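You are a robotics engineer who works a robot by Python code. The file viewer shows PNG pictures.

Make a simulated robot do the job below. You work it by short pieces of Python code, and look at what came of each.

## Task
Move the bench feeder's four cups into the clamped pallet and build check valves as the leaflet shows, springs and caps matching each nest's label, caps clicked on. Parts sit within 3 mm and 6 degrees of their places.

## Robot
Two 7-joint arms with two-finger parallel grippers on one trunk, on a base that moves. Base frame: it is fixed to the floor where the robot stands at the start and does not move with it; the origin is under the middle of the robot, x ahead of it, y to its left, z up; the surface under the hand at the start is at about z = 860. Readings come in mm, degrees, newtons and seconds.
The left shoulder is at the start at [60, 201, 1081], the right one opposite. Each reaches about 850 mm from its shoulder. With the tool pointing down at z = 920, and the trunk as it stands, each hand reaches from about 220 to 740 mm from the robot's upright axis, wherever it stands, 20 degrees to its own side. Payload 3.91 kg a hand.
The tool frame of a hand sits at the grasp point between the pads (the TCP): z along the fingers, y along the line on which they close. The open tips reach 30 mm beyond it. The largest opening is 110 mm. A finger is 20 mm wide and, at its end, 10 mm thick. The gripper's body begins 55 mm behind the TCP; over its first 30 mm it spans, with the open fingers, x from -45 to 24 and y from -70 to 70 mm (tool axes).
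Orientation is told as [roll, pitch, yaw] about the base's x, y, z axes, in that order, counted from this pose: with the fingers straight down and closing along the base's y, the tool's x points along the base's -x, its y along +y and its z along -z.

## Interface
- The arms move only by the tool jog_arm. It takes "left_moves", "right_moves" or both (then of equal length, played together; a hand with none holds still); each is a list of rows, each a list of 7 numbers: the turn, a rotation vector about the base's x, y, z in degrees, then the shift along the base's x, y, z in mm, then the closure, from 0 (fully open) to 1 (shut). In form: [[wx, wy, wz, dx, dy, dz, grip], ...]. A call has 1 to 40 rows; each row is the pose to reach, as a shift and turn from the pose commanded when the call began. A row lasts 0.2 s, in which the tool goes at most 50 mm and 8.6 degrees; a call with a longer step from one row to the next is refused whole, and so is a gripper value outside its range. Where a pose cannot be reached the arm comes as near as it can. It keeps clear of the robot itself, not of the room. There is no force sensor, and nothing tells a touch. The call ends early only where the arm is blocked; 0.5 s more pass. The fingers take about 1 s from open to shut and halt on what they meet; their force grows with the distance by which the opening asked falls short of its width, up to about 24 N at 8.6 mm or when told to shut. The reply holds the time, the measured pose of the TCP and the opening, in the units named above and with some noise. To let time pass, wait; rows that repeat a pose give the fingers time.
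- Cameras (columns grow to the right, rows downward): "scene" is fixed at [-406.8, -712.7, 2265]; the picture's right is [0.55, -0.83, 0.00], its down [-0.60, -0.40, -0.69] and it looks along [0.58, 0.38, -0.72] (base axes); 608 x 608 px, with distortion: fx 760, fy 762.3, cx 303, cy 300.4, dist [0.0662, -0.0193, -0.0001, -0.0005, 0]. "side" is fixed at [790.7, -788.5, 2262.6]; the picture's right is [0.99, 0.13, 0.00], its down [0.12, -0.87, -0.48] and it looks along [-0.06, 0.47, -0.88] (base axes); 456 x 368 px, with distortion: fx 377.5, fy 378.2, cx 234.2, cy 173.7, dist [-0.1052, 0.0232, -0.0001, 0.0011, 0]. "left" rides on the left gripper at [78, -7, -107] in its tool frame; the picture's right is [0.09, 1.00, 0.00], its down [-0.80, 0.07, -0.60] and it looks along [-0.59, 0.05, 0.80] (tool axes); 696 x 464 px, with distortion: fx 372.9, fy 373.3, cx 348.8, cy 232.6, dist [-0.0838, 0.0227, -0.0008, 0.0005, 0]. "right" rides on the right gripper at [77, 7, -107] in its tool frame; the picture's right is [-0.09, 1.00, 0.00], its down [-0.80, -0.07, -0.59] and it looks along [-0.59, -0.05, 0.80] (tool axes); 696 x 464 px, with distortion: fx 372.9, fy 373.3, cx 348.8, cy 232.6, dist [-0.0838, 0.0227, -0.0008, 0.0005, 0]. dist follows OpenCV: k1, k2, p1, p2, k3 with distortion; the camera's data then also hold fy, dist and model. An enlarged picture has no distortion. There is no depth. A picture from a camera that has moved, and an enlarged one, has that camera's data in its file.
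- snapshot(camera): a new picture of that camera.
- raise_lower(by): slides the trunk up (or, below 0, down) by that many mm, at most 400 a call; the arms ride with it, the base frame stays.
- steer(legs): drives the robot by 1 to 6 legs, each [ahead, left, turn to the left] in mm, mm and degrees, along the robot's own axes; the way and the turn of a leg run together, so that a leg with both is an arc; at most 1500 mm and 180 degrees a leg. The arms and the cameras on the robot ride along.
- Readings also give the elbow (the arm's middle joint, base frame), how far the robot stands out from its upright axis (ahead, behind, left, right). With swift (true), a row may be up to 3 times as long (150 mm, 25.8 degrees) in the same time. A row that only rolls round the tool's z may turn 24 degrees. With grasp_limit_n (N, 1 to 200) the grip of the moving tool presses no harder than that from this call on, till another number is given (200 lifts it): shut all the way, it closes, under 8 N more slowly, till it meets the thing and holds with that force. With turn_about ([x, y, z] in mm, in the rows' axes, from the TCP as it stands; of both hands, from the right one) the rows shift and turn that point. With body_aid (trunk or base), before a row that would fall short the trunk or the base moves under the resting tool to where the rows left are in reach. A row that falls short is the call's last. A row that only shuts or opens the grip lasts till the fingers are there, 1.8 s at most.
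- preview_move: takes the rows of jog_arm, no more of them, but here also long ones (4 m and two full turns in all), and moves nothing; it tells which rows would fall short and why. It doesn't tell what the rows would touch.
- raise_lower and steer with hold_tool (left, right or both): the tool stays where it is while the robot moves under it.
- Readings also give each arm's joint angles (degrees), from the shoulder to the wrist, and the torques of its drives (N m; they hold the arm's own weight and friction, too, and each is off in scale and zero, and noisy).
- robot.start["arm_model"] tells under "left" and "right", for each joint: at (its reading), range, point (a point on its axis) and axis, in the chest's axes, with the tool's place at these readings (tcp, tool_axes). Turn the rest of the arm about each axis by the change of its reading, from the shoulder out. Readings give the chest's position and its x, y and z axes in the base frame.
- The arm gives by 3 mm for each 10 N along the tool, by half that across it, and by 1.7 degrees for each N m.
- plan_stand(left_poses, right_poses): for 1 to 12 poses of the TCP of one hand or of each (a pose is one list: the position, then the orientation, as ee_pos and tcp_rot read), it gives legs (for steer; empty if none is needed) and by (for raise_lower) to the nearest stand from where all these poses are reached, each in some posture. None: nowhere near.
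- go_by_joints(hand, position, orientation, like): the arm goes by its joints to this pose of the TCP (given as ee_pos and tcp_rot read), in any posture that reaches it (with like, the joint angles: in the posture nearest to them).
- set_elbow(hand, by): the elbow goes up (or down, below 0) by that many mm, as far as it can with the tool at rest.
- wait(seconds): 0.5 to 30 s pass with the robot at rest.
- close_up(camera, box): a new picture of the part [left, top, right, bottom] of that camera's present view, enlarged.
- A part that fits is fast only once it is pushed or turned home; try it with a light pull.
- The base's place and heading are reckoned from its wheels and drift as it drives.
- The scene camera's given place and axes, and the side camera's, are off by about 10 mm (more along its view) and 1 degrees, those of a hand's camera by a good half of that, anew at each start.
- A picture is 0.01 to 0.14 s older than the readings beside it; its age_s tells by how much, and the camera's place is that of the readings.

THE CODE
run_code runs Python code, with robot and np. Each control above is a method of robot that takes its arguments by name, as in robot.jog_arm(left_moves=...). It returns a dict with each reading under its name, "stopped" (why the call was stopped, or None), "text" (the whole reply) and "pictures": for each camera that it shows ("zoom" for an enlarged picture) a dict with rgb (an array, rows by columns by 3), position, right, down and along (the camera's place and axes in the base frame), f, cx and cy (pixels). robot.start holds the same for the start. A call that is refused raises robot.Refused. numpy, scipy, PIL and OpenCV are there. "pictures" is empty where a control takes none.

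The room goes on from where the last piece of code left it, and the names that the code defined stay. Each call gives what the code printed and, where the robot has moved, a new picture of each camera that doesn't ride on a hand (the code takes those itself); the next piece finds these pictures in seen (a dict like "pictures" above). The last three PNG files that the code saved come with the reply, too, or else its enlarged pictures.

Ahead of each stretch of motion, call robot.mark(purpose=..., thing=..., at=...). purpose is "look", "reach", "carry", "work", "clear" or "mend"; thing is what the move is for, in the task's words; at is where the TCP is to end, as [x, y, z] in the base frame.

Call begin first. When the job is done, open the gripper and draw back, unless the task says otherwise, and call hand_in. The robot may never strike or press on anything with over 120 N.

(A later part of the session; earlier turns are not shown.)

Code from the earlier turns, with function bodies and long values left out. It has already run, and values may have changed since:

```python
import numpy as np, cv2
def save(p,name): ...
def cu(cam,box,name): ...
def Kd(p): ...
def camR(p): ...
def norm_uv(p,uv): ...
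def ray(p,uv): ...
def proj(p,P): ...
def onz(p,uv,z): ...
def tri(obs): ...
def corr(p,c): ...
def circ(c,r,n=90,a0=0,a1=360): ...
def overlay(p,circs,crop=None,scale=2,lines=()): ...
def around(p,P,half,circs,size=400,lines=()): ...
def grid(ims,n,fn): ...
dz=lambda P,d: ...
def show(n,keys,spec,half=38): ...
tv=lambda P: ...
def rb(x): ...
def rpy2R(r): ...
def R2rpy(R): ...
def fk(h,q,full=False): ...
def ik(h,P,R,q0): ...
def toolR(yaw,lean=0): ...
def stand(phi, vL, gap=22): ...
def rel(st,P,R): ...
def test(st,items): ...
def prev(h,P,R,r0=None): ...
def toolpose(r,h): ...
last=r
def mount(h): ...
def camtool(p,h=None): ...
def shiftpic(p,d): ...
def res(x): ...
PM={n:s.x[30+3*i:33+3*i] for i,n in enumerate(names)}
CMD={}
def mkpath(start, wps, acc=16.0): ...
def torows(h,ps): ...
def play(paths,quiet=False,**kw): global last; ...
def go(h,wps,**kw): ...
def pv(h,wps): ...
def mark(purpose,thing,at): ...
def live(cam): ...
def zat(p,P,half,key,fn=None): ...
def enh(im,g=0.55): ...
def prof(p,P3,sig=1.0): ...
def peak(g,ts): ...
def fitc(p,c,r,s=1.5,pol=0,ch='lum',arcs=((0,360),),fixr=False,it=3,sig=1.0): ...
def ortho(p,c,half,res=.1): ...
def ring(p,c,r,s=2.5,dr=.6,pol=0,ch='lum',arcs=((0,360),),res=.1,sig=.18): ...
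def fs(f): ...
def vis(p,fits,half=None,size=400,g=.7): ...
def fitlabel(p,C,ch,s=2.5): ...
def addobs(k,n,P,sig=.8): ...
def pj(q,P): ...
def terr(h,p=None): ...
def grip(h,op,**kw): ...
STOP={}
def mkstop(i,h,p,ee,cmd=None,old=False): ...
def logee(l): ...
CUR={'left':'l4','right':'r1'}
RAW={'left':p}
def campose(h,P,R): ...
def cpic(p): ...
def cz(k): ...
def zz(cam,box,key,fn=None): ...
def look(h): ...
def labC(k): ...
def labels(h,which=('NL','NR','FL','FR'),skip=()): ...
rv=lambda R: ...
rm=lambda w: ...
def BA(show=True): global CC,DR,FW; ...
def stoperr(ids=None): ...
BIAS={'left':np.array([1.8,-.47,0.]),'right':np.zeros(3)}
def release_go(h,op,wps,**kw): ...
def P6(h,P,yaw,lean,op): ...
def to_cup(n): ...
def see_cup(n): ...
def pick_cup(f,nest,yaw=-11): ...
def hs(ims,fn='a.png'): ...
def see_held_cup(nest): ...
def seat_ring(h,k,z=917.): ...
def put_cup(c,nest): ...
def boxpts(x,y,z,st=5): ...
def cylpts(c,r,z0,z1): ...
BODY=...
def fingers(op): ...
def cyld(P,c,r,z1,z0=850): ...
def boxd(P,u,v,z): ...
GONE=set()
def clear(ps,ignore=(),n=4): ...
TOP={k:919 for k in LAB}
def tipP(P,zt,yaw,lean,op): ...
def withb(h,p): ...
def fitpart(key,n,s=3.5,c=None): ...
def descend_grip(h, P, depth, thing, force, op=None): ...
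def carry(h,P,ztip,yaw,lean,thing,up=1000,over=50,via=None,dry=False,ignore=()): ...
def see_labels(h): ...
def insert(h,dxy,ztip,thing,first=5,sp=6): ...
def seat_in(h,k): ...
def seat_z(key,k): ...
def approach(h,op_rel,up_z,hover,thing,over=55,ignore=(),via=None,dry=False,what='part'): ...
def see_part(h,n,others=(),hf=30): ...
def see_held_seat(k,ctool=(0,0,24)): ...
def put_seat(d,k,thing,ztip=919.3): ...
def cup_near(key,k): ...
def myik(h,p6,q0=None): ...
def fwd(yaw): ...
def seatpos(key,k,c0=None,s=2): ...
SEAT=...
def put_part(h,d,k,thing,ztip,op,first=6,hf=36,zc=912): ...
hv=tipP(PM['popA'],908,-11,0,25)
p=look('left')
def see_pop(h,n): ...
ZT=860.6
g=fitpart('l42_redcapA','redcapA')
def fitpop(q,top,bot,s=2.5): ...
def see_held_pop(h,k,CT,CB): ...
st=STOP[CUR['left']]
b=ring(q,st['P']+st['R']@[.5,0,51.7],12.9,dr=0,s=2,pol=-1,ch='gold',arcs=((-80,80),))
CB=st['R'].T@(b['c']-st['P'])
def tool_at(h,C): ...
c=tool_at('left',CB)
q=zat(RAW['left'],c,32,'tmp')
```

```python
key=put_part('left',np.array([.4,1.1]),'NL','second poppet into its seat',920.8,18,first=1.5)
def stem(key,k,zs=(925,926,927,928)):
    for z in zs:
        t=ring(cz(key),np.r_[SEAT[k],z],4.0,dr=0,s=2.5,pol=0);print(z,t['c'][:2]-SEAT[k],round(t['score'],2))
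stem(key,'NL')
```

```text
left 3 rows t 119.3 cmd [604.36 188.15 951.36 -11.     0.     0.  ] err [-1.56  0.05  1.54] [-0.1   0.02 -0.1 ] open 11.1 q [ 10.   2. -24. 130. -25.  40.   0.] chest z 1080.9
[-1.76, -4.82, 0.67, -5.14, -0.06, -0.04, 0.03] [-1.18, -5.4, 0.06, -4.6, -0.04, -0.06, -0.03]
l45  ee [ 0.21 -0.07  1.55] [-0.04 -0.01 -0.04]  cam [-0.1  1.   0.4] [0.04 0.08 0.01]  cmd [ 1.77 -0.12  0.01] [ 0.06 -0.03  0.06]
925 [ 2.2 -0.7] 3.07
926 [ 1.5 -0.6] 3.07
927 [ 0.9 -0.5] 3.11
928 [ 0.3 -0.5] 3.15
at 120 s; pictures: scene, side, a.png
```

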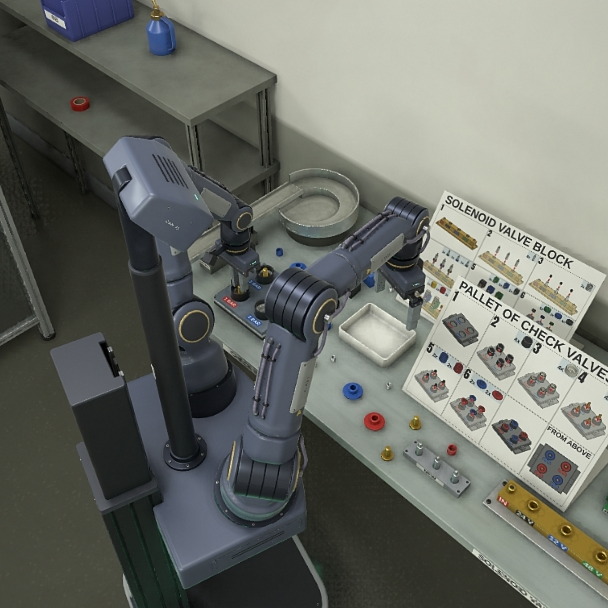

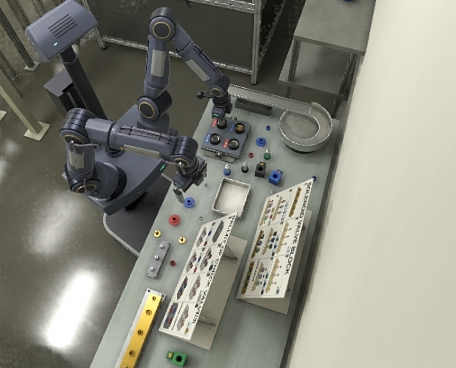

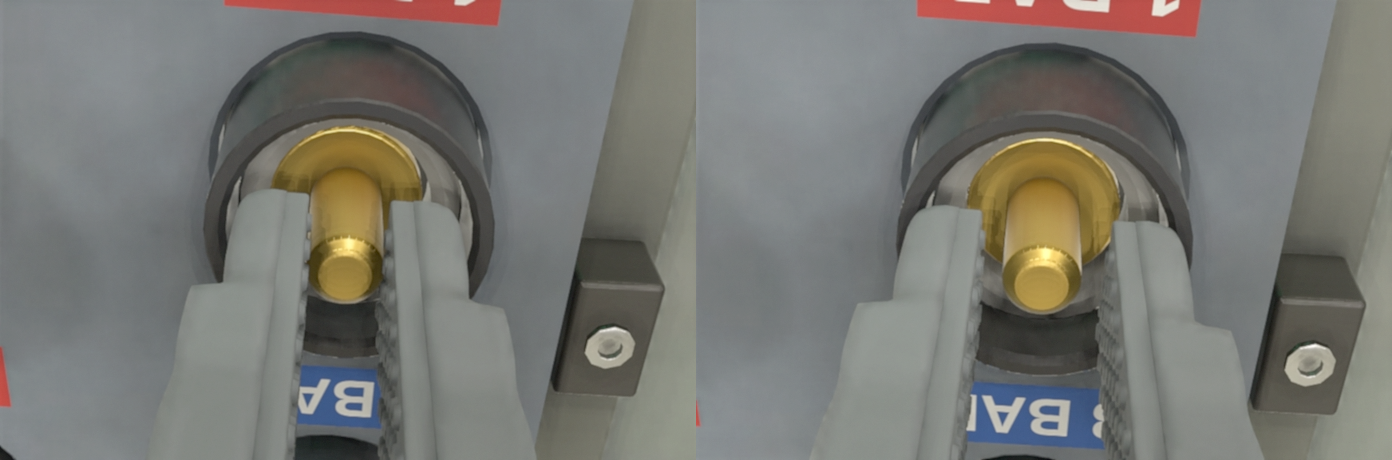

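```python
TOP['NL']=929
def links(h,p6,q0=None):
    Rc_=np.array(last['chest axes']);c=np.array(last['chest position']);q,e=ik(h,Rc_@(p6[:3]-c),Rc_@toolR(*p6[3:5]),np.array(q0 if q0 is not None else last[h+'_joint angles'],float))
    P,R,ps,ax=fk(h,q,True);pts=np.array([ps[1],ps[3],ps[5],P])@Rc_+c
    cam=p6[:3]+toolR(*p6[3:5])@[90,0,-115]
    return np.vstack([np.linspace(pts[i],pts[i+1],15) for i in range(3)]+[cam[None]]),np.round(q),e
def gap(pl,pr):
    a,ql,_=links('left',pl);b,qr,e=links('right',pr);return round(np.linalg.norm(a[:,None]-b[None],axis=2).min()),ql,qr,round(e,1)
pl=tipP(PM['bluesprA'],895,-11,0,34)
for n,zt,yaw in(('nFR',921,15),('nFR',975,15),('nNR',921,15),('nFR',921,35),('popB',883,-11),('popC',883,-11),('popC',883,15),('redsprB',869,-11),('redcapB',872,-11),('bluecapA',872,-11)):
    pr=tipP(PM[n],zt,yaw,0,25);print(n,yaw,gap(pl,pr),clear(pr,[n,'cup'+n[1:]],2))
print(gap(tipP(PM['nNR'],921,-11,0,30),tipP(PM['redcapB'],900,-11,0,30)),gap(tipP(PM['redcapA'],872,-11,0,30),tipP(PM['redcapB'],900,-11,0,30)),gap(tipP(PM['bluesprB'],872,-11,20,30),tipP(PM['redcapB'],900,-11,0,30)))
print(CMD['right'])
```

```text
nFR 15 (142, array([ 25.,  32., -15.,  86., -11.,  52., -14.]), array([-65.,  81., -17.,  41.,   7.,  76.,  14.]), np.float64(0.0)) [('pallet', 26.0), ('cupFL', 37.8)]
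nFR 15 (126, array([ 25.,  32., -15.,  86., -11.,  52., -14.]), array([-65.,  79., -18.,  36.,   7.,  83.,  14.]), np.float64(0.0)) [('cupFL', 62.1), ('cupNR', 71.5)]
nNR 15 (128, array([ 25.,  32., -15.,  86., -11.,  52., -14.]), array([-72.,  70., -14.,  65.,   6.,  64.,  19.]), np.float64(0.0)) [('pallet', 26.0), ('cupNL', 37.4)]
nFR 35 (142, array([ 25.,  32., -15.,  86., -11.,  52., -14.]), array([-64.,  81., -14.,  41.,   4.,  76.,  -5.]), np.float64(0.0)) [('pallet', 26.0), ('cupNR', 38.9)]
popB -11 (403, array([ 25.,  32., -15.,  86., -11.,  52., -14.]), array([-34.,  30., -31., 126.,  -9.,  30.,  -2.]), np.float64(0.0)) [('rack', 4.5), ('redcapB', 38.0)]
popC -11 (402, array([ 25.,  32., -15.,  86., -11.,  52., -14.]), array([-31.,  42., -27., 105.,  -3.,  40.,  -4.]), np.float64(0.0)) [('rack', 32.5), ('redcapB', 43.0)]
popC 15 (403, array([ 25.,  32., -15.,  86., -11.,  52., -14.]), array([-26.,  41., -20., 105., -10.,  40., -25.]), np.float64(0.0)) [('chkleaf', 36.3), ('redcapB', 41.6)]
redsprB -11 (403, array([ 25.,  32., -15.,  86., -11.,  52., -14.]), array([-17.,  42., -27.,  99.,  -4.,  41., -17.]), np.float64(0.0)) [('rack', 33.1), ('chkleaf', 35.2)]
redcapB -11 (395, array([ 25.,  32., -15.,  86., -11.,  52., -14.]), array([-42.,  40., -26., 118.,  -4.,  31.,   7.]), np.float64(0.0)) [('bluecapA', 42.0), ('popB', 42.5)]
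bluecapA -11 (324, array([ 25.,  32., -15.,  86., -11.,  52., -14.]), array([-51.,  48., -23., 110.,   1.,  36.,  16.]), np.float64(0.0)) [('redcapB', 42.0), ('tray', 48.2)]
(391, array([ -1.,   6., -17., 133., -29.,  39.,  24.]), array([-45.,  36., -28., 118.,  -4.,  37.,   7.]), np.float64(0.0)) (225, array([-36.,  32., -23., 131., -17.,  26.,  49.]), array([-45.,  36., -28., 118.,  -4.,  37.,   7.]), np.float64(0.0)) (378, array([ 12.,  66., -10.,  36., -12.,  53.,   5.]), array([-45.,  36., -28., 118.,  -4.,  37.,   7.]), np.float64(0.0))
[ 578.02 -245.22 1155.88  -27.8     0.    110.  ]
at 120 s; pictures: none, as the robot has not moved
```

```python
q=cz('r1_a');sr=cz('s_right')
for a,b in(((255,42),(293,374)),((303,134),(352,326)),((16,177),(551,585)),((201,123),(376,343)),((43,212),(543,469))):
    P,e=tri([(q,a),(sr,b)]);print(tv(P),e)
print(tv(PM['popB']),tv(PM['popC']),tv(PM['redsprB']))
for pl in(tipP(PM['bluesprA'],895,-11,0,34),np.array([770,290,1020,-11,0,34.]),np.array([720,330,1030,-11,0,34.]),np.array([650,350,1030,-11,0,34.])):
    print(pl,[gap(pl,tipP(PM[n],zt,15,0,25))[0] for n,zt in(('nFR',921),('nFR',965),('nNR',921),('nNR',965))])
```

```text
[ 506.52 -275.43  875.15] [0.2, 0.2]
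[ 545.34 -278.31  875.5 ] [0.6, 0.6]
[ 505.82 -422.69  873.21] [1.7, 1.7]
[ 525.14 -302.67  908.95] [0.7, 0.7]
[ 525.98 -394.85  910.33] [0.1, 0.1]
[ 479.89 -255.36  890.64] [ 582.63 -248.2   890.6 ] [ 584.33 -344.53  876.29]
[806.62 218.39 925.   -11.     0.    34.  ] [142, 128, 128, 121]
[ 770.  290. 1020.  -11.    0.   34.] [196, 193, 154, 146]
[ 720.  330. 1030.  -11.    0.   34.] [206, 207, 164, 154]
[ 650.  350. 1030.  -11.    0.   34.] [215, 218, 167, 162]
at 120 s; pictures: none, as the robot has not moved
```

```python
import inspect
_clear0=clear
def clear(ps,ignore=(),n=4):
    out=dict(_clear0(ps,tuple(ignore)+('rack',),40));m=1e9
    for p in np.atleast_2d(ps):
        P=p[:3]+np.vstack([BODY,fingers(max(p[5],10))])@toolR(p[3],p[4]).T
        m=min(m,boxd(P,(505,547),(-424,-275),(850,876)).min(),boxd(P,(517,534),(-403,-294),(850,912)).min())
    out['rack']=round(float(m),1);return sorted(out.items(),key=lambda t:t[1])[:n]
a=CMD['left'].copy();up=a.copy();up[2]=1010;wl=np.array([750,305,1028,-11,0,34.])
pl=mkpath(a,[(up,36,35),(wl,40,0)])
hv=tipP(PM['popC'],910,-11,0,28);top=hv.copy();top[2]=1010
pr=mkpath(CMD['right'],[(top,40,60),(hv,24,0)])
print(len(pl),clear(pl[1:],['cupNL']),len(pr),clear(pr))
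mark('reach','third poppet',hv);play({'left':pl,'right':pr})
p=look('right');stoperr([CUR['right']])
t,d,b=see_pop('right','popC')
```

```text
9 [('track', 36.2), ('cupFL', 54.0), ('cupNR', 57.4), ('pallet', 57.8)] 10 [('popC', 18.4), ('rack', 42.6), ('redcapB', 50.8), ('chkleaf', 57.1)]
left 10 rows t 123.4 cmd [ 750.  305. 1028.  -11.    0.   34.] err [-1.3  1.1 -0.1] [-0.22 -0.06 -0.2 ] open 34.0 q [ 22.  16. -29.  88.  -6.  63. -30.] chest z 1080.8
right 10 rows t 123.4 cmd [ 527.64 -350.22  940.    -11.      0.     28.  ] err [-2.14 -1.98 -0.3 ] [ 0.06  0.29 -0.2 ] open 28.7 q [-35.  39. -31. 105.  -1.  44.  -6.] chest z 1080.8
r47  ee [ 0.08 -0.7  -0.17] [ 0.01  0.03 -0.07]  cam [-0.17  1.4   0.34] [-0.02 -0.05  0.14]  cmd [2.23 1.28 0.13] [-0.05 -0.27  0.13]
c [ 527.64 -350.92  890.9 ] r 4.00 score 2.44 rel 1.93
c [ 527.14 -350.82  864.7 ] r 12.90 score 3.41 rel 5.82
c [ 526.94 -350.82  861.2 ] r 12.90 score 2.55 rel 1.28
at 123 s; pictures: scene, side, a.png
```

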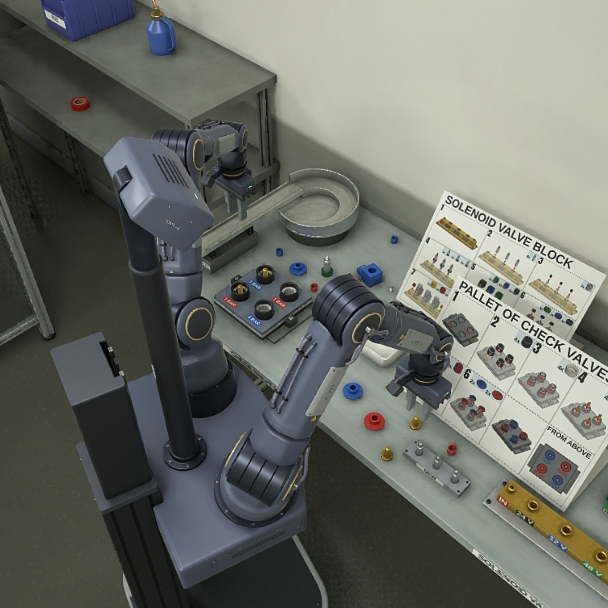

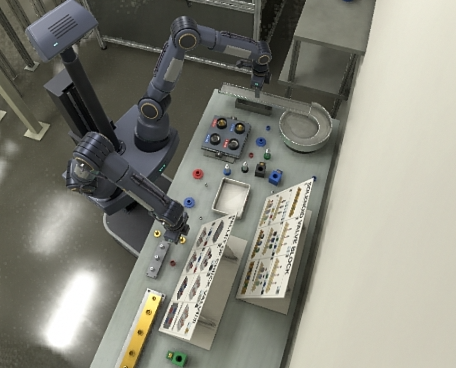

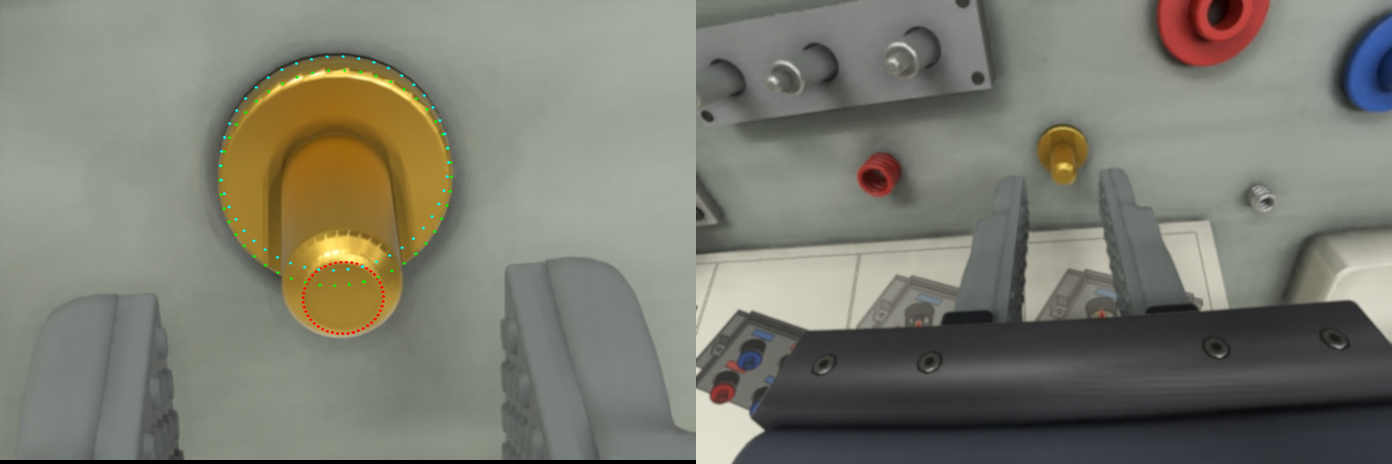

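```python
addobs('r47_popC','popC',t['c'],2)
zat(p,dz(PM['redsprB'],-6),20,'r47_redsprB');g=fitpart('r47_redsprB','redsprB');print(fs(g),PM['redsprB']);addobs('r47_redsprB','redsprB',g['c'],3)
BA();stoperr(['r47']);c=np.r_[PM['popC'][:2]-[.2,0],890.9];print(PM['popC'])
BIAS['right']=np.array([2.,1.,0.])
descend_grip('right',c,8,'third poppet',14);GONE.add('popC')
p=look('right');key=CUR['right']+'_redsprB';zat(p,dz(PM['redsprB'],-6),20,key);g=fitpart(key,'redsprB');addobs(key,'redsprB',g['c'],3);BA(False);stoperr([CUR['right']]);st=STOP[CUR['right']]
q=zat(p,dz(c,-14),24,'tmp');t,d,b=fitpop(q,c,dz(c,-29.7));b=ring(q,dz(c,-29.7),12.9,dr=0,s=2,pol=-1,ch='gold',arcs=((-80,80),))
for g in(t,b): print(fs(g),st['R'].T@(g['c']-st['P']))
hs([overlay(q,[(g['c'],g['r']) for g in(t,b)],scale=1)])
ps=carry('right',np.r_[SEAT['FR'],0],948,-11,0,'x',up=998,over=20,dry=True)
```

```text
c [ 510.66 -447.45  876.29] r 9.30 score 3.78 rel 5.16 [ 511.76 -445.25  876.29]
chi2 345 dof 1038 [0.37 0.45 0.38] [ 9.65 55.76 29.99] [(3.0, 'l1_a', 'redsprA'), (2.3, 's_far', 'popD'), (2.3, 'l_pal', 'popA'), (2.1, 'r_pal', 'bluesprA')]
left [ 0.41 -0.01 -0.03  2.67  2.81 -5.33] [0.04 0.04 0.04 0.17 0.26 0.42]
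right [-0.62 -0.65 -0.18 -5.83 -4.87  2.51] [0.11 0.09 0.07 0.29 0.38 0.51]
r47  ee [-0.24 -1.05  0.29] [-0.02  0.04 -0.09]  cam [-0.5   1.04  0.8 ] [-0.05 -0.04  0.12]  cmd [1.9  0.93 0.59] [-0.07 -0.26  0.11]
[ 527.8  -350.53  890.66]
right 1 rows t 126.0 cmd [ 529.64 -349.64  913.49  -11.      0.      0.  ] err [-1.84 -1.76  0.31] [-0.2   0.04 -0.1 ] open 11.0 q [-33.  42. -30. 105.  -0.  40.  -7.] chest z 1081.0
r48  ee [ 0.25 -0.95  0.6 ] [ 0.01 -0.02 -0.01]  cam [0.   0.75 0.2 ] [-0.12  0.04  0.06]  cmd [2.09 0.81 0.29] [ 0.2  -0.06  0.09]
c [ 527.7  -350.63  890.9 ] r 4.00 score 2.98 rel 1.79 [-0.18 -0.07 22.3 ]
c [ 527.4  -350.53  861.2 ] r 12.90 score 2.64 rel 2.10 [ 0.12  0.08 52.  ]
16 [('cupFR', 29.0), ('bpin', 43.4), ('rack', 49.3), ('cupFL', 52.3)]
every row is in reach
at 126 s; pictures: scene, side, a.png
```

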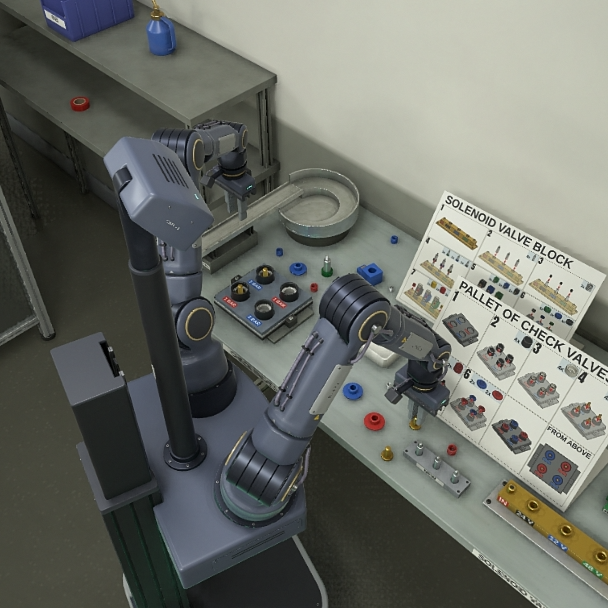

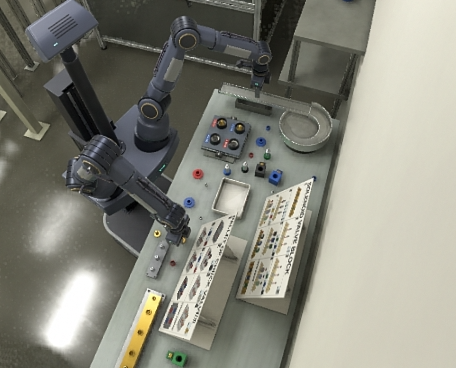

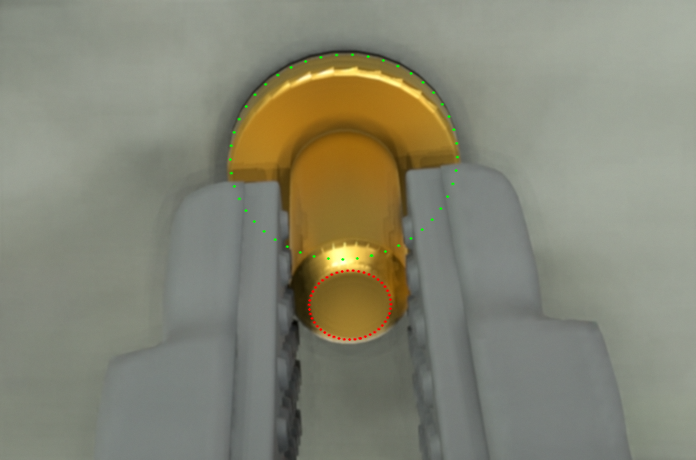

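```python
def see_held_pop(h,k,CT=(0,0,22.2),CB=(0,0,51.9)):
    p,st=see_labels(h);top=st['P']+st['R']@np.array(CT);bot=st['P']+st['R']@np.array(CB)
    q=zat(p,dz(bot,-2),36,'tmp');t=ring(q,top,4.0,dr=.05,s=2.5,pol=0);b=ring(q,np.r_[t['c'][:2],bot[2]],12.9,dr=0,s=1.2,pol=-1,ch='gold',arcs=((-80,80),))
    for g in(t,b): print(fs(g),st['R'].T@(g['c']-st['P']))
    g=ring(q,np.r_[SEAT[k],PM['nNL'][2]+25.2],20.55,dr=0,s=1.2,pol=1,arcs=((-80,80),));print('cup',fs(g),'seat',SEAT[k]);print('tips',st['P']+30*st['R'][:,2])
    S=np.r_[SEAT[k],PM['nNL'][2]+11.3]
    q['rgb']=enh(q['rgb'],.75);hs([overlay(q,[(x['c'],x['r']) for x in(t,b,g)]+[(S,13.5)],scale=1),p['rgb']])
    dd=SEAT[k]-b['c'][:2];print('correction',dd);return dd,st['R'].T@(b['c']-st['P'])
carry('right',np.r_[SEAT['FR'],0],948,-11,0,'third poppet to the far-right seat',up=998,over=20)
dd,CB=see_held_pop('right','FR')
```

```text
16 [('cupFR', 29.0), ('bpin', 43.4), ('rack', 49.3), ('cupFL', 52.3)]
right 16 rows t 129.6 cmd [670.6  88.  978.  -11.    0.    0. ] err [ 0.1 -0.4 -1.3] [ 0.   0.  -0.2] open 10.9 q [-66.  79. -19.  40.   8.  79.  39.] chest z 1081.1
[('FL', array([ 0.71, -0.01])), ('FR', array([0.76, 0.68]))]
chi2 361 dof 1068 [0.56 0.5  0.37] [ 9.66 55.8  29.99] [(3.0, 'l1_a', 'redsprA'), (2.4, 'l_pal', 'popA'), (2.3, 's_far', 'popD'), (2.2, 'r_pal', 'bluesprA')]
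left [ 0.41 -0.01 -0.04  2.7   2.79 -5.25] [0.04 0.04 0.04 0.17 0.26 0.42]
right [-0.58 -0.62 -0.2  -5.94 -4.73  2.19] [0.1  0.08 0.06 0.26 0.37 0.49]
r49  ee [ 0.94  0.44 -0.76] [-0.02 -0.02 -0.06]  cam [ 0.15  0.74 -0.99] [-0.02 -0.07  0.04]  cmd [0.84 0.84 0.54] [-0.02 -0.02  0.14]
c [669.65  87.06 955.26] r 4.00 score 3.21 rel 1.90 [ 0.08 -0.12 22.2 ]
c [669.55  87.16 925.56] r 12.90 score 2.42 rel 1.47 [ 0.18 -0.04 51.9 ]
cup c [668.6   87.1  918.51] r 20.55 score 1.04 rel 2.06 seat [668.6  87. ]
tips [669.74  87.17 947.46]
correction [-0.95 -0.16]
at 130 s; pictures: scene, side, a.png
```

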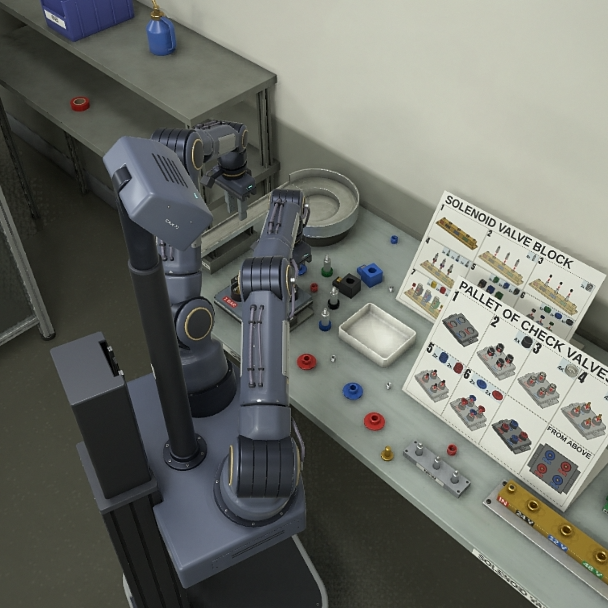

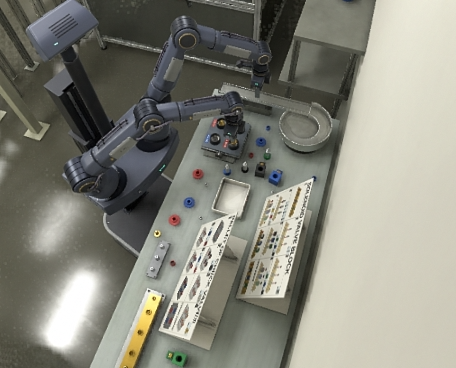

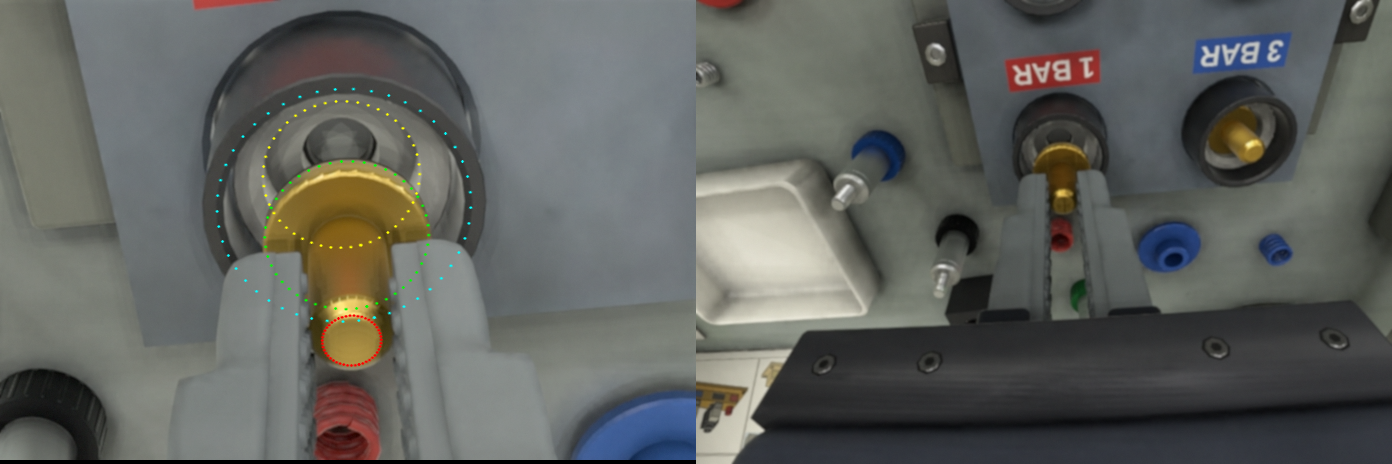

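```python
def tri_ring(items,r,zs,pol=0,c=None,s=2.5,**kw):
    for z in zs:
        fs_=[ring(cz(k),np.r_[c[:2],z],r,dr=0,s=s,pol=pol,**kw) for k in items];print(z,*[(np.round(f['c'][:2]-c[:2],1).tolist(),float(round(f['score'],1))) for f in fs_])
zat(RAW['right'],np.r_[SEAT['FL'],915],32,'r49_cupFL');tri_ring(['l41_cupFL','r49_cupFL'],4.0,(926,927,928),c=SEAT['FL'])
BIAS['right']=np.array([1.2,.9,.4])
key=put_part('right',dd*.8,'FR','third poppet into its seat',921.,18);stem(key,'FR')
```

```text
926 ([1.7, -0.6], 4.2) ([1.3, 0.2], 3.1)
927 ([0.5, -0.5], 4.4) ([0.7, -0.3], 3.1)
928 ([-0.6, -0.3], 4.5) ([0.0, -0.8], 3.1)
right 5 rows t 131.1 cmd [669.84  87.87 951.54 -11.     0.     0.  ] err [-2.54 -0.67 -0.44] [ 0.   0.  -0.2] open 10.9 q [-65.  80. -18.  43.   8.  75.  39.] chest z 1081.1
[-2.55, -29.62, -1.04, -7.61, 0.08, -0.11, -0.01] [-3.26, -30.03, -1.2, -7.47, 0.08, 0.04, 0.0]
r50  ee [-0.46  0.27  0.61] [ 0.04  0.06 -0.05]  cam [-0.43  0.43  1.13] [ 0.   -0.1   0.06]  cmd [2.09 0.94 1.05] [0.04 0.06 0.15]
925 [ 1.4 -0.2] 3.36
926 [0.8 0. ] 3.4
927 [0.1 0.1] 3.43
928 [-0.5  0.2] 3.45
at 132 s; pictures: scene, side, a.png
```

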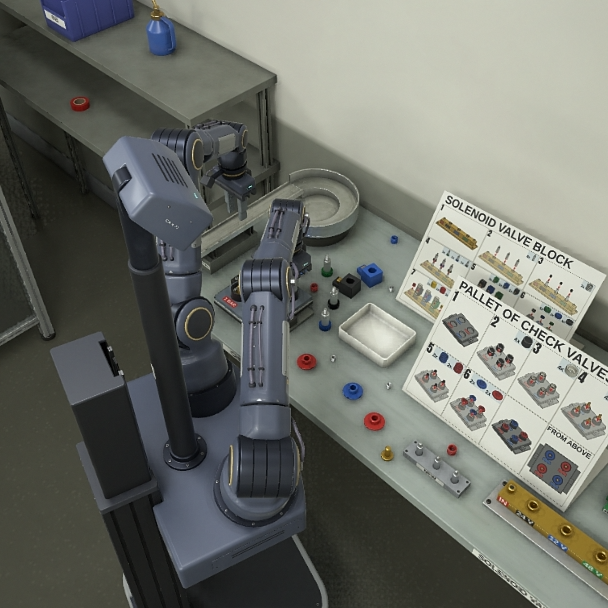

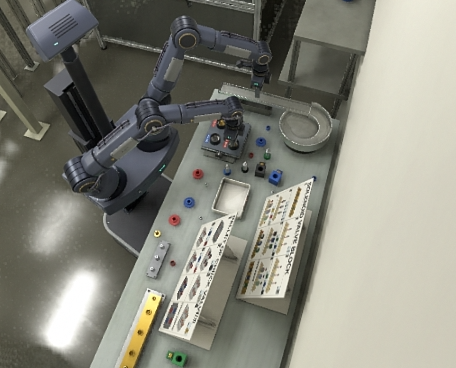

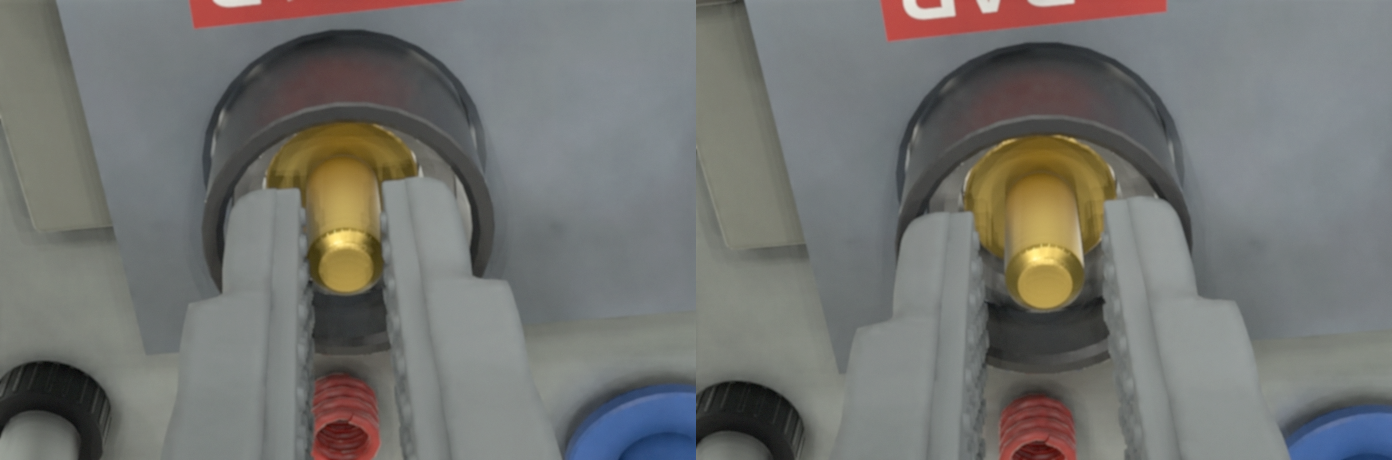

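```python
TOP['FR']=928;BIAS['right']=np.array([2.,.9,.5])
hv=tipP(PM['popB'],910,-11,0,26)
approach('right',None,995,hv,'fourth poppet',ignore=['cupFR'])
p=look('right');stoperr([CUR['right']]);t,d,b=see_pop('right','popB');print(PM['popB'])
```

```text
17 [('popB', 18.9), ('rack', 30.2), ('bpin', 45.6), ('redcapB', 46.0)]
right 17 rows t 135.7 cmd [ 427.13 -338.39  940.5   -11.      0.     26.  ] err [-1.33 -1.71 -0.5 ] [ 0.16 -0.23 -0.2 ] open 26.3 q [-40.  26. -36. 125.  -8.  36.  -4.] chest z 1079.4
r52  ee [ 0.15 -0.16 -0.28] [ 0.03  0.02 -0.04]  cam [-0.3   0.31  0.56] [-0.06 -0.03  0.08]  cmd [1.48 1.55 0.22] [-0.13  0.25  0.16]
c [ 426.33 -338.79  890.9 ] r 4.00 score 2.29 rel 1.83
c [ 425.83 -338.69  864.7 ] r 12.90 score 3.37 rel 6.10
c [ 425.93 -338.69  861.2 ] r 12.90 score 2.39 rel 1.27
[ 425.13 -339.29  890.64]
at 136 s; pictures: scene, side, a.png
```

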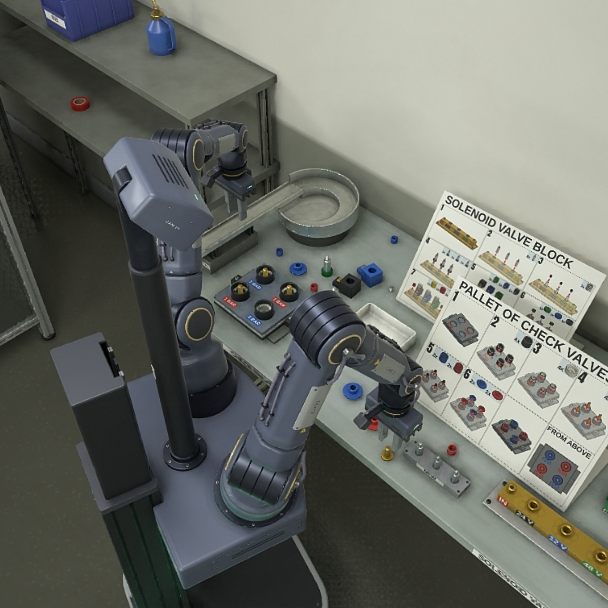

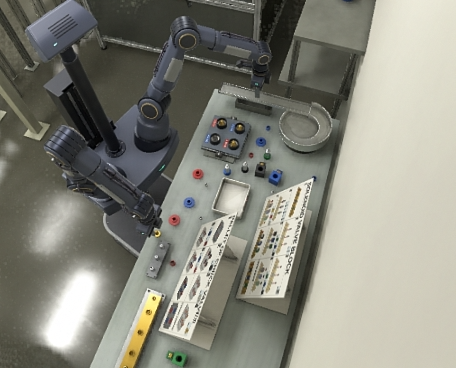

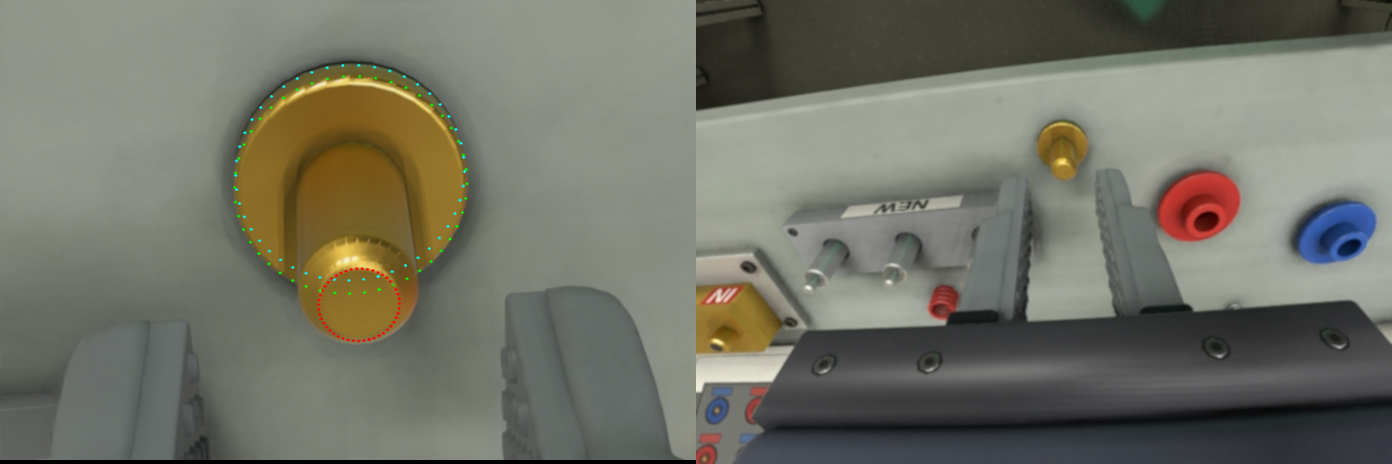

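```python
for m in('redcapB','bluecapA'):
    key='r52_'+m;zat(p,dz(PM[m],-8),32,key);g=fitpart(key,m);print(m,fs(g),PM[m]);addobs(key,m,g['c'],2.5)
print(prev('right',np.r_[SEAT['NR'],951],toolR(-11,0))[:200])
descend_grip('right',np.array([426.,-338.7,890.9]),8,'fourth poppet',14);GONE.add('popB')
carry('right',np.r_[SEAT['NR'],0],948,-11,0,'fourth poppet to the near-right seat',up=998,over=20)
dd,CB=see_held_pop('right','NR')
```

```text
redcapB c [ 481.75 -273.56  880.39] r 7.20 score 1.51 rel 3.19 [ 481.35 -274.86  880.39]
bluecapA c [ 525.28 -190.85  880.32] r 7.20 score 1.13 rel 2.87 [ 524.58 -191.75  880.32]
every row is in reach
right 1 rows t 138.4 cmd [ 427.35 -337.21  913.12  -11.      0.      0.  ] err [-2.75 -0.59 -0.42] [ 0.06  0.29 -0.2 ] open 10.9 q [-38.  31. -36. 126.  -5.  30.  -7.] chest z 1079.6
17 [('cupNR', 29.5), ('rack', 35.5), ('cupNL', 51.0), ('redcapB', 51.3)]
right 17 rows t 142.2 cmd [587.4  104.35 978.5  -11.     0.     0.  ] err [-0.8  -1.15  0.6 ] [ 0.1  -0.02 -0.2 ] open 10.8 q [-75.  68. -19.  64.  10.  68.  43.] chest z 1080.6
[('NL', array([-0.27,  0.2 ])), ('NR', array([-0.26,  0.18])), ('FL', array([0.16, 0.37]))]
chi2 391 dof 1152 [0.74 0.53 0.37] [ 9.64 55.72 29.95] [(2.9, 'l1_a', 'redsprA'), (2.6, 'r_pal', 'bluesprA'), (2.4, 's_far', 'popD'), (2.4, 'l_pal', 'popA')]
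left [ 0.4  -0.02 -0.02  2.71  2.77 -5.32] [0.04 0.04 0.04 0.16 0.26 0.42]
right [-0.42 -0.62 -0.2  -5.9  -4.27  2.67] [0.08 0.06 0.05 0.21 0.31 0.46]
r53  ee [ 0.19 -0.13  0.35] [-0.01 -0.06 -0.03]  cam [-1.77  0.71 -0.14] [ 0.02 -0.16  0.08]  cmd [ 0.99  1.02 -0.25] [-0.1  -0.04  0.17]
c [586.09 103.47 956.55] r 4.00 score 3.17 rel 1.76 [ 0.31  0.04 22.2 ]
c [585.99 103.37 926.85] r 12.90 score 2.29 rel 1.44 [ 0.36 -0.13 51.9 ]
cup c [584.3  104.55 918.66] r 20.55 score 0.86 rel 1.98 seat [585.4  103.45]
tips [586.39 103.39 948.75]
correction [-0.59  0.08]
at 142 s; pictures: scene, side, a.png
```

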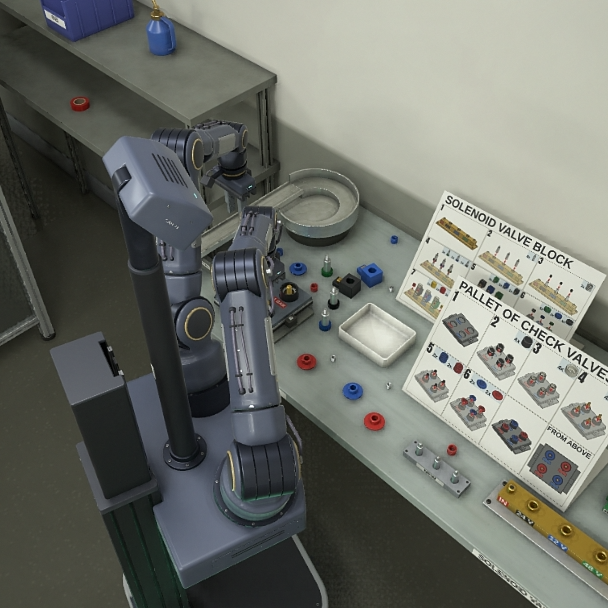

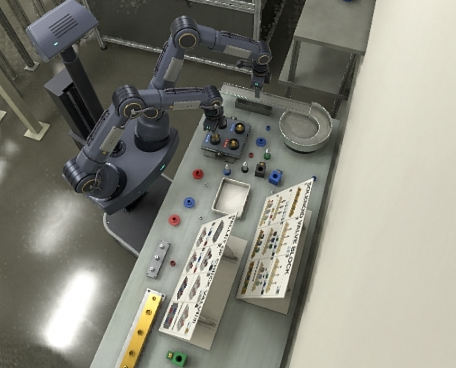

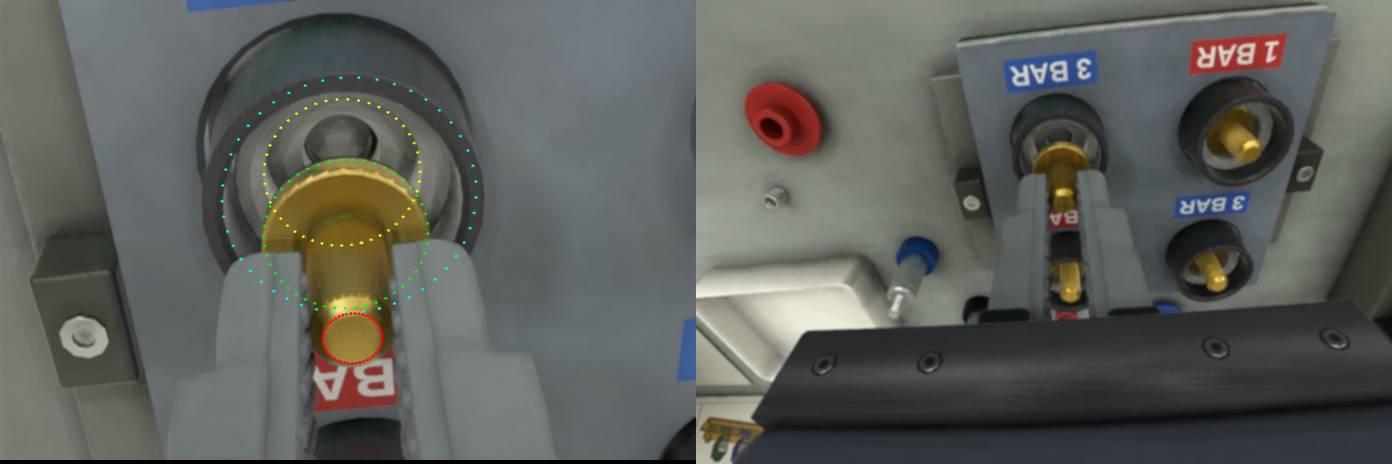

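```python
zat(RAW['right'],np.r_[SEAT['NL'],915],32,'r53_cupNL');tri_ring(['l46_cupNL','r53_cupNL'],4.0,(926,927,928),c=SEAT['NL'])
key=put_part('right',np.array([0.,.1]),'NR','fourth poppet into its seat',921.3,18);stem(key,'NR')
```

```text
926 ([1.5, -0.6], 3.1) ([1.9, 0.1], 2.7)
927 ([0.8, -0.5], 3.1) ([1.3, -0.3], 2.7)
928 ([0.2, -0.4], 3.1) ([0.7, -0.8], 2.7)
right 5 rows t 143.5 cmd [587.4  104.45 951.05 -11.     0.     0.  ] err [-1.1  -0.95 -0.15] [ 0.1  -0.02 -0.2 ] open 10.8 q [-75.  71. -19.  65.  11.  64.  42.] chest z 1080.6
[-1.91, -25.93, -1.49, -7.41, 0.15, -0.07, 0.05] [-1.91, -26.34, -1.3, -6.8, 0.12, -0.17, -0.04]
r54  ee [-0.25 -0.22 -0.55] [ 0.01 -0.03 -0.05]  cam [-0.49  1.11  0.55] [-0.1  -0.09  0.07]  cmd [ 0.85  0.73 -0.39] [-0.09 -0.01  0.15]
925 [1.2 0.1] 3.0
926 [0.6 0.2] 3.04
927 [0.  0.4] 3.06
928 [-0.7  0.5] 3.08
at 145 s; pictures: scene, side, a.png
```

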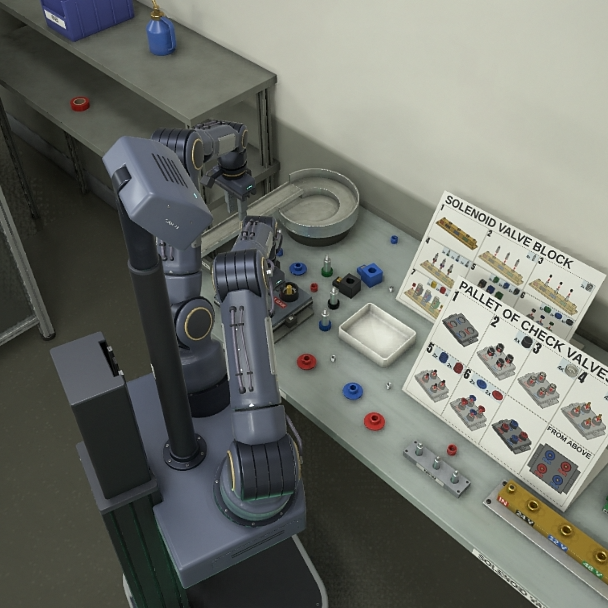

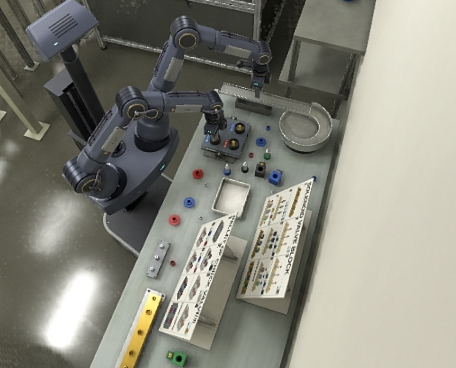

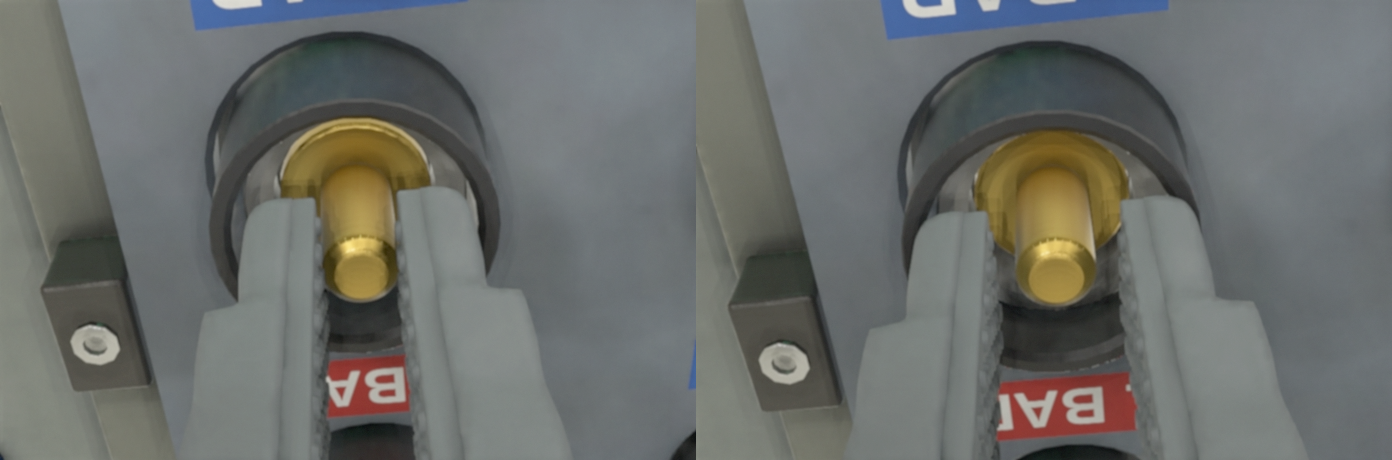

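```python
TOP['NR']=928;BIAS['right']=np.array([1.6,1.,.2])
STEM={'NL':np.array([602.3,188.6]),'NR':np.array([585.4,103.85]),'FL':np.array([684.6,172.95]),'FR':np.array([668.7,87.1])}
hv=tipP(PM['redsprB'],893,-11,0,32)
print(clear(tipP(PM['redsprB'],869,-11,0,32),['redsprB']))
approach('right',None,995,hv,'red spring',ignore=['cupNR'])
f=see_part('right','redsprB',hf=20)
q=cz(CUR['right']+'_redsprB')
for d in(-13,-14,-15,-16):
    g=ring(q,dz(f['c'],d),9.4,dr=0,s=2,pol=-1,ch='red',arcs=((-70,70),));print(d,g['c']-f['c'])
g=ring(q,dz(f['c'],-1.3),6.6,dr=.5,s=1.5,pol=1,ch='red',arcs=((-90,90),));print(g['c']-f['c'],g['r'])
```

```text
[('rack', 26.8), ('chkleaf', 35.5), ('redcapB', 118.0), ('tray', 174.4)]
19 [('redsprB', 16.4), ('rack', 33.0), ('chkleaf', 46.4), ('cupNL', 50.1)]
right 19 rows t 148.9 cmd [ 512.76 -445.64  923.2   -11.      0.     32.  ] err [-2.36 -1.46  1.  ] [ 0.2  -0.04  0.  ] open 31.9 q [-21.  39. -31.  99.  -2.  44. -20.] chest z 1081.2
redsprB c [ 510.66 -445.44  876.47] r 9.30 score 3.44 rel 4.99 [-0.5  1.2  0. ]
chi2 408 dof 1220 [0.84 0.5  0.37] [ 9.64 55.7  29.92] [(3.0, 'l1_a', 'redsprA'), (2.9, 'r_pal', 'bluesprA'), (2.4, 's_far', 'popD'), (2.4, 'l_pal', 'popA')]
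left [ 0.4  -0.03 -0.01  2.72  2.76 -5.34] [0.04 0.04 0.03 0.16 0.25 0.41]
right [-0.34 -0.61 -0.19 -5.94 -4.04  2.8 ] [0.06 0.06 0.04 0.2  0.28 0.45]
r56  ee [-0.18  0.12 -0.11] [ 0.06  0.   -0.07]  cam [-0.27  1.5  -0.27] [-0.11  0.    0.15]  cmd [ 2.18  1.59 -1.11] [-0.13  0.04 -0.07]
-> c [ 510.85 -446.05  876.62] r 9.30 score 3.43 rel 4.66 [ 510.95 -446.15  876.62]
-13 [ -1.    0.1 -13. ]
-14 [ -0.6   0.  -14. ]
-15 [ -0.2   0.  -15. ]
-16 [  0.2  -0.1 -16. ]
[ 0.   0.  -1.3] 6.8999999999999995
at 149 s; pictures: scene, side, a.png
```

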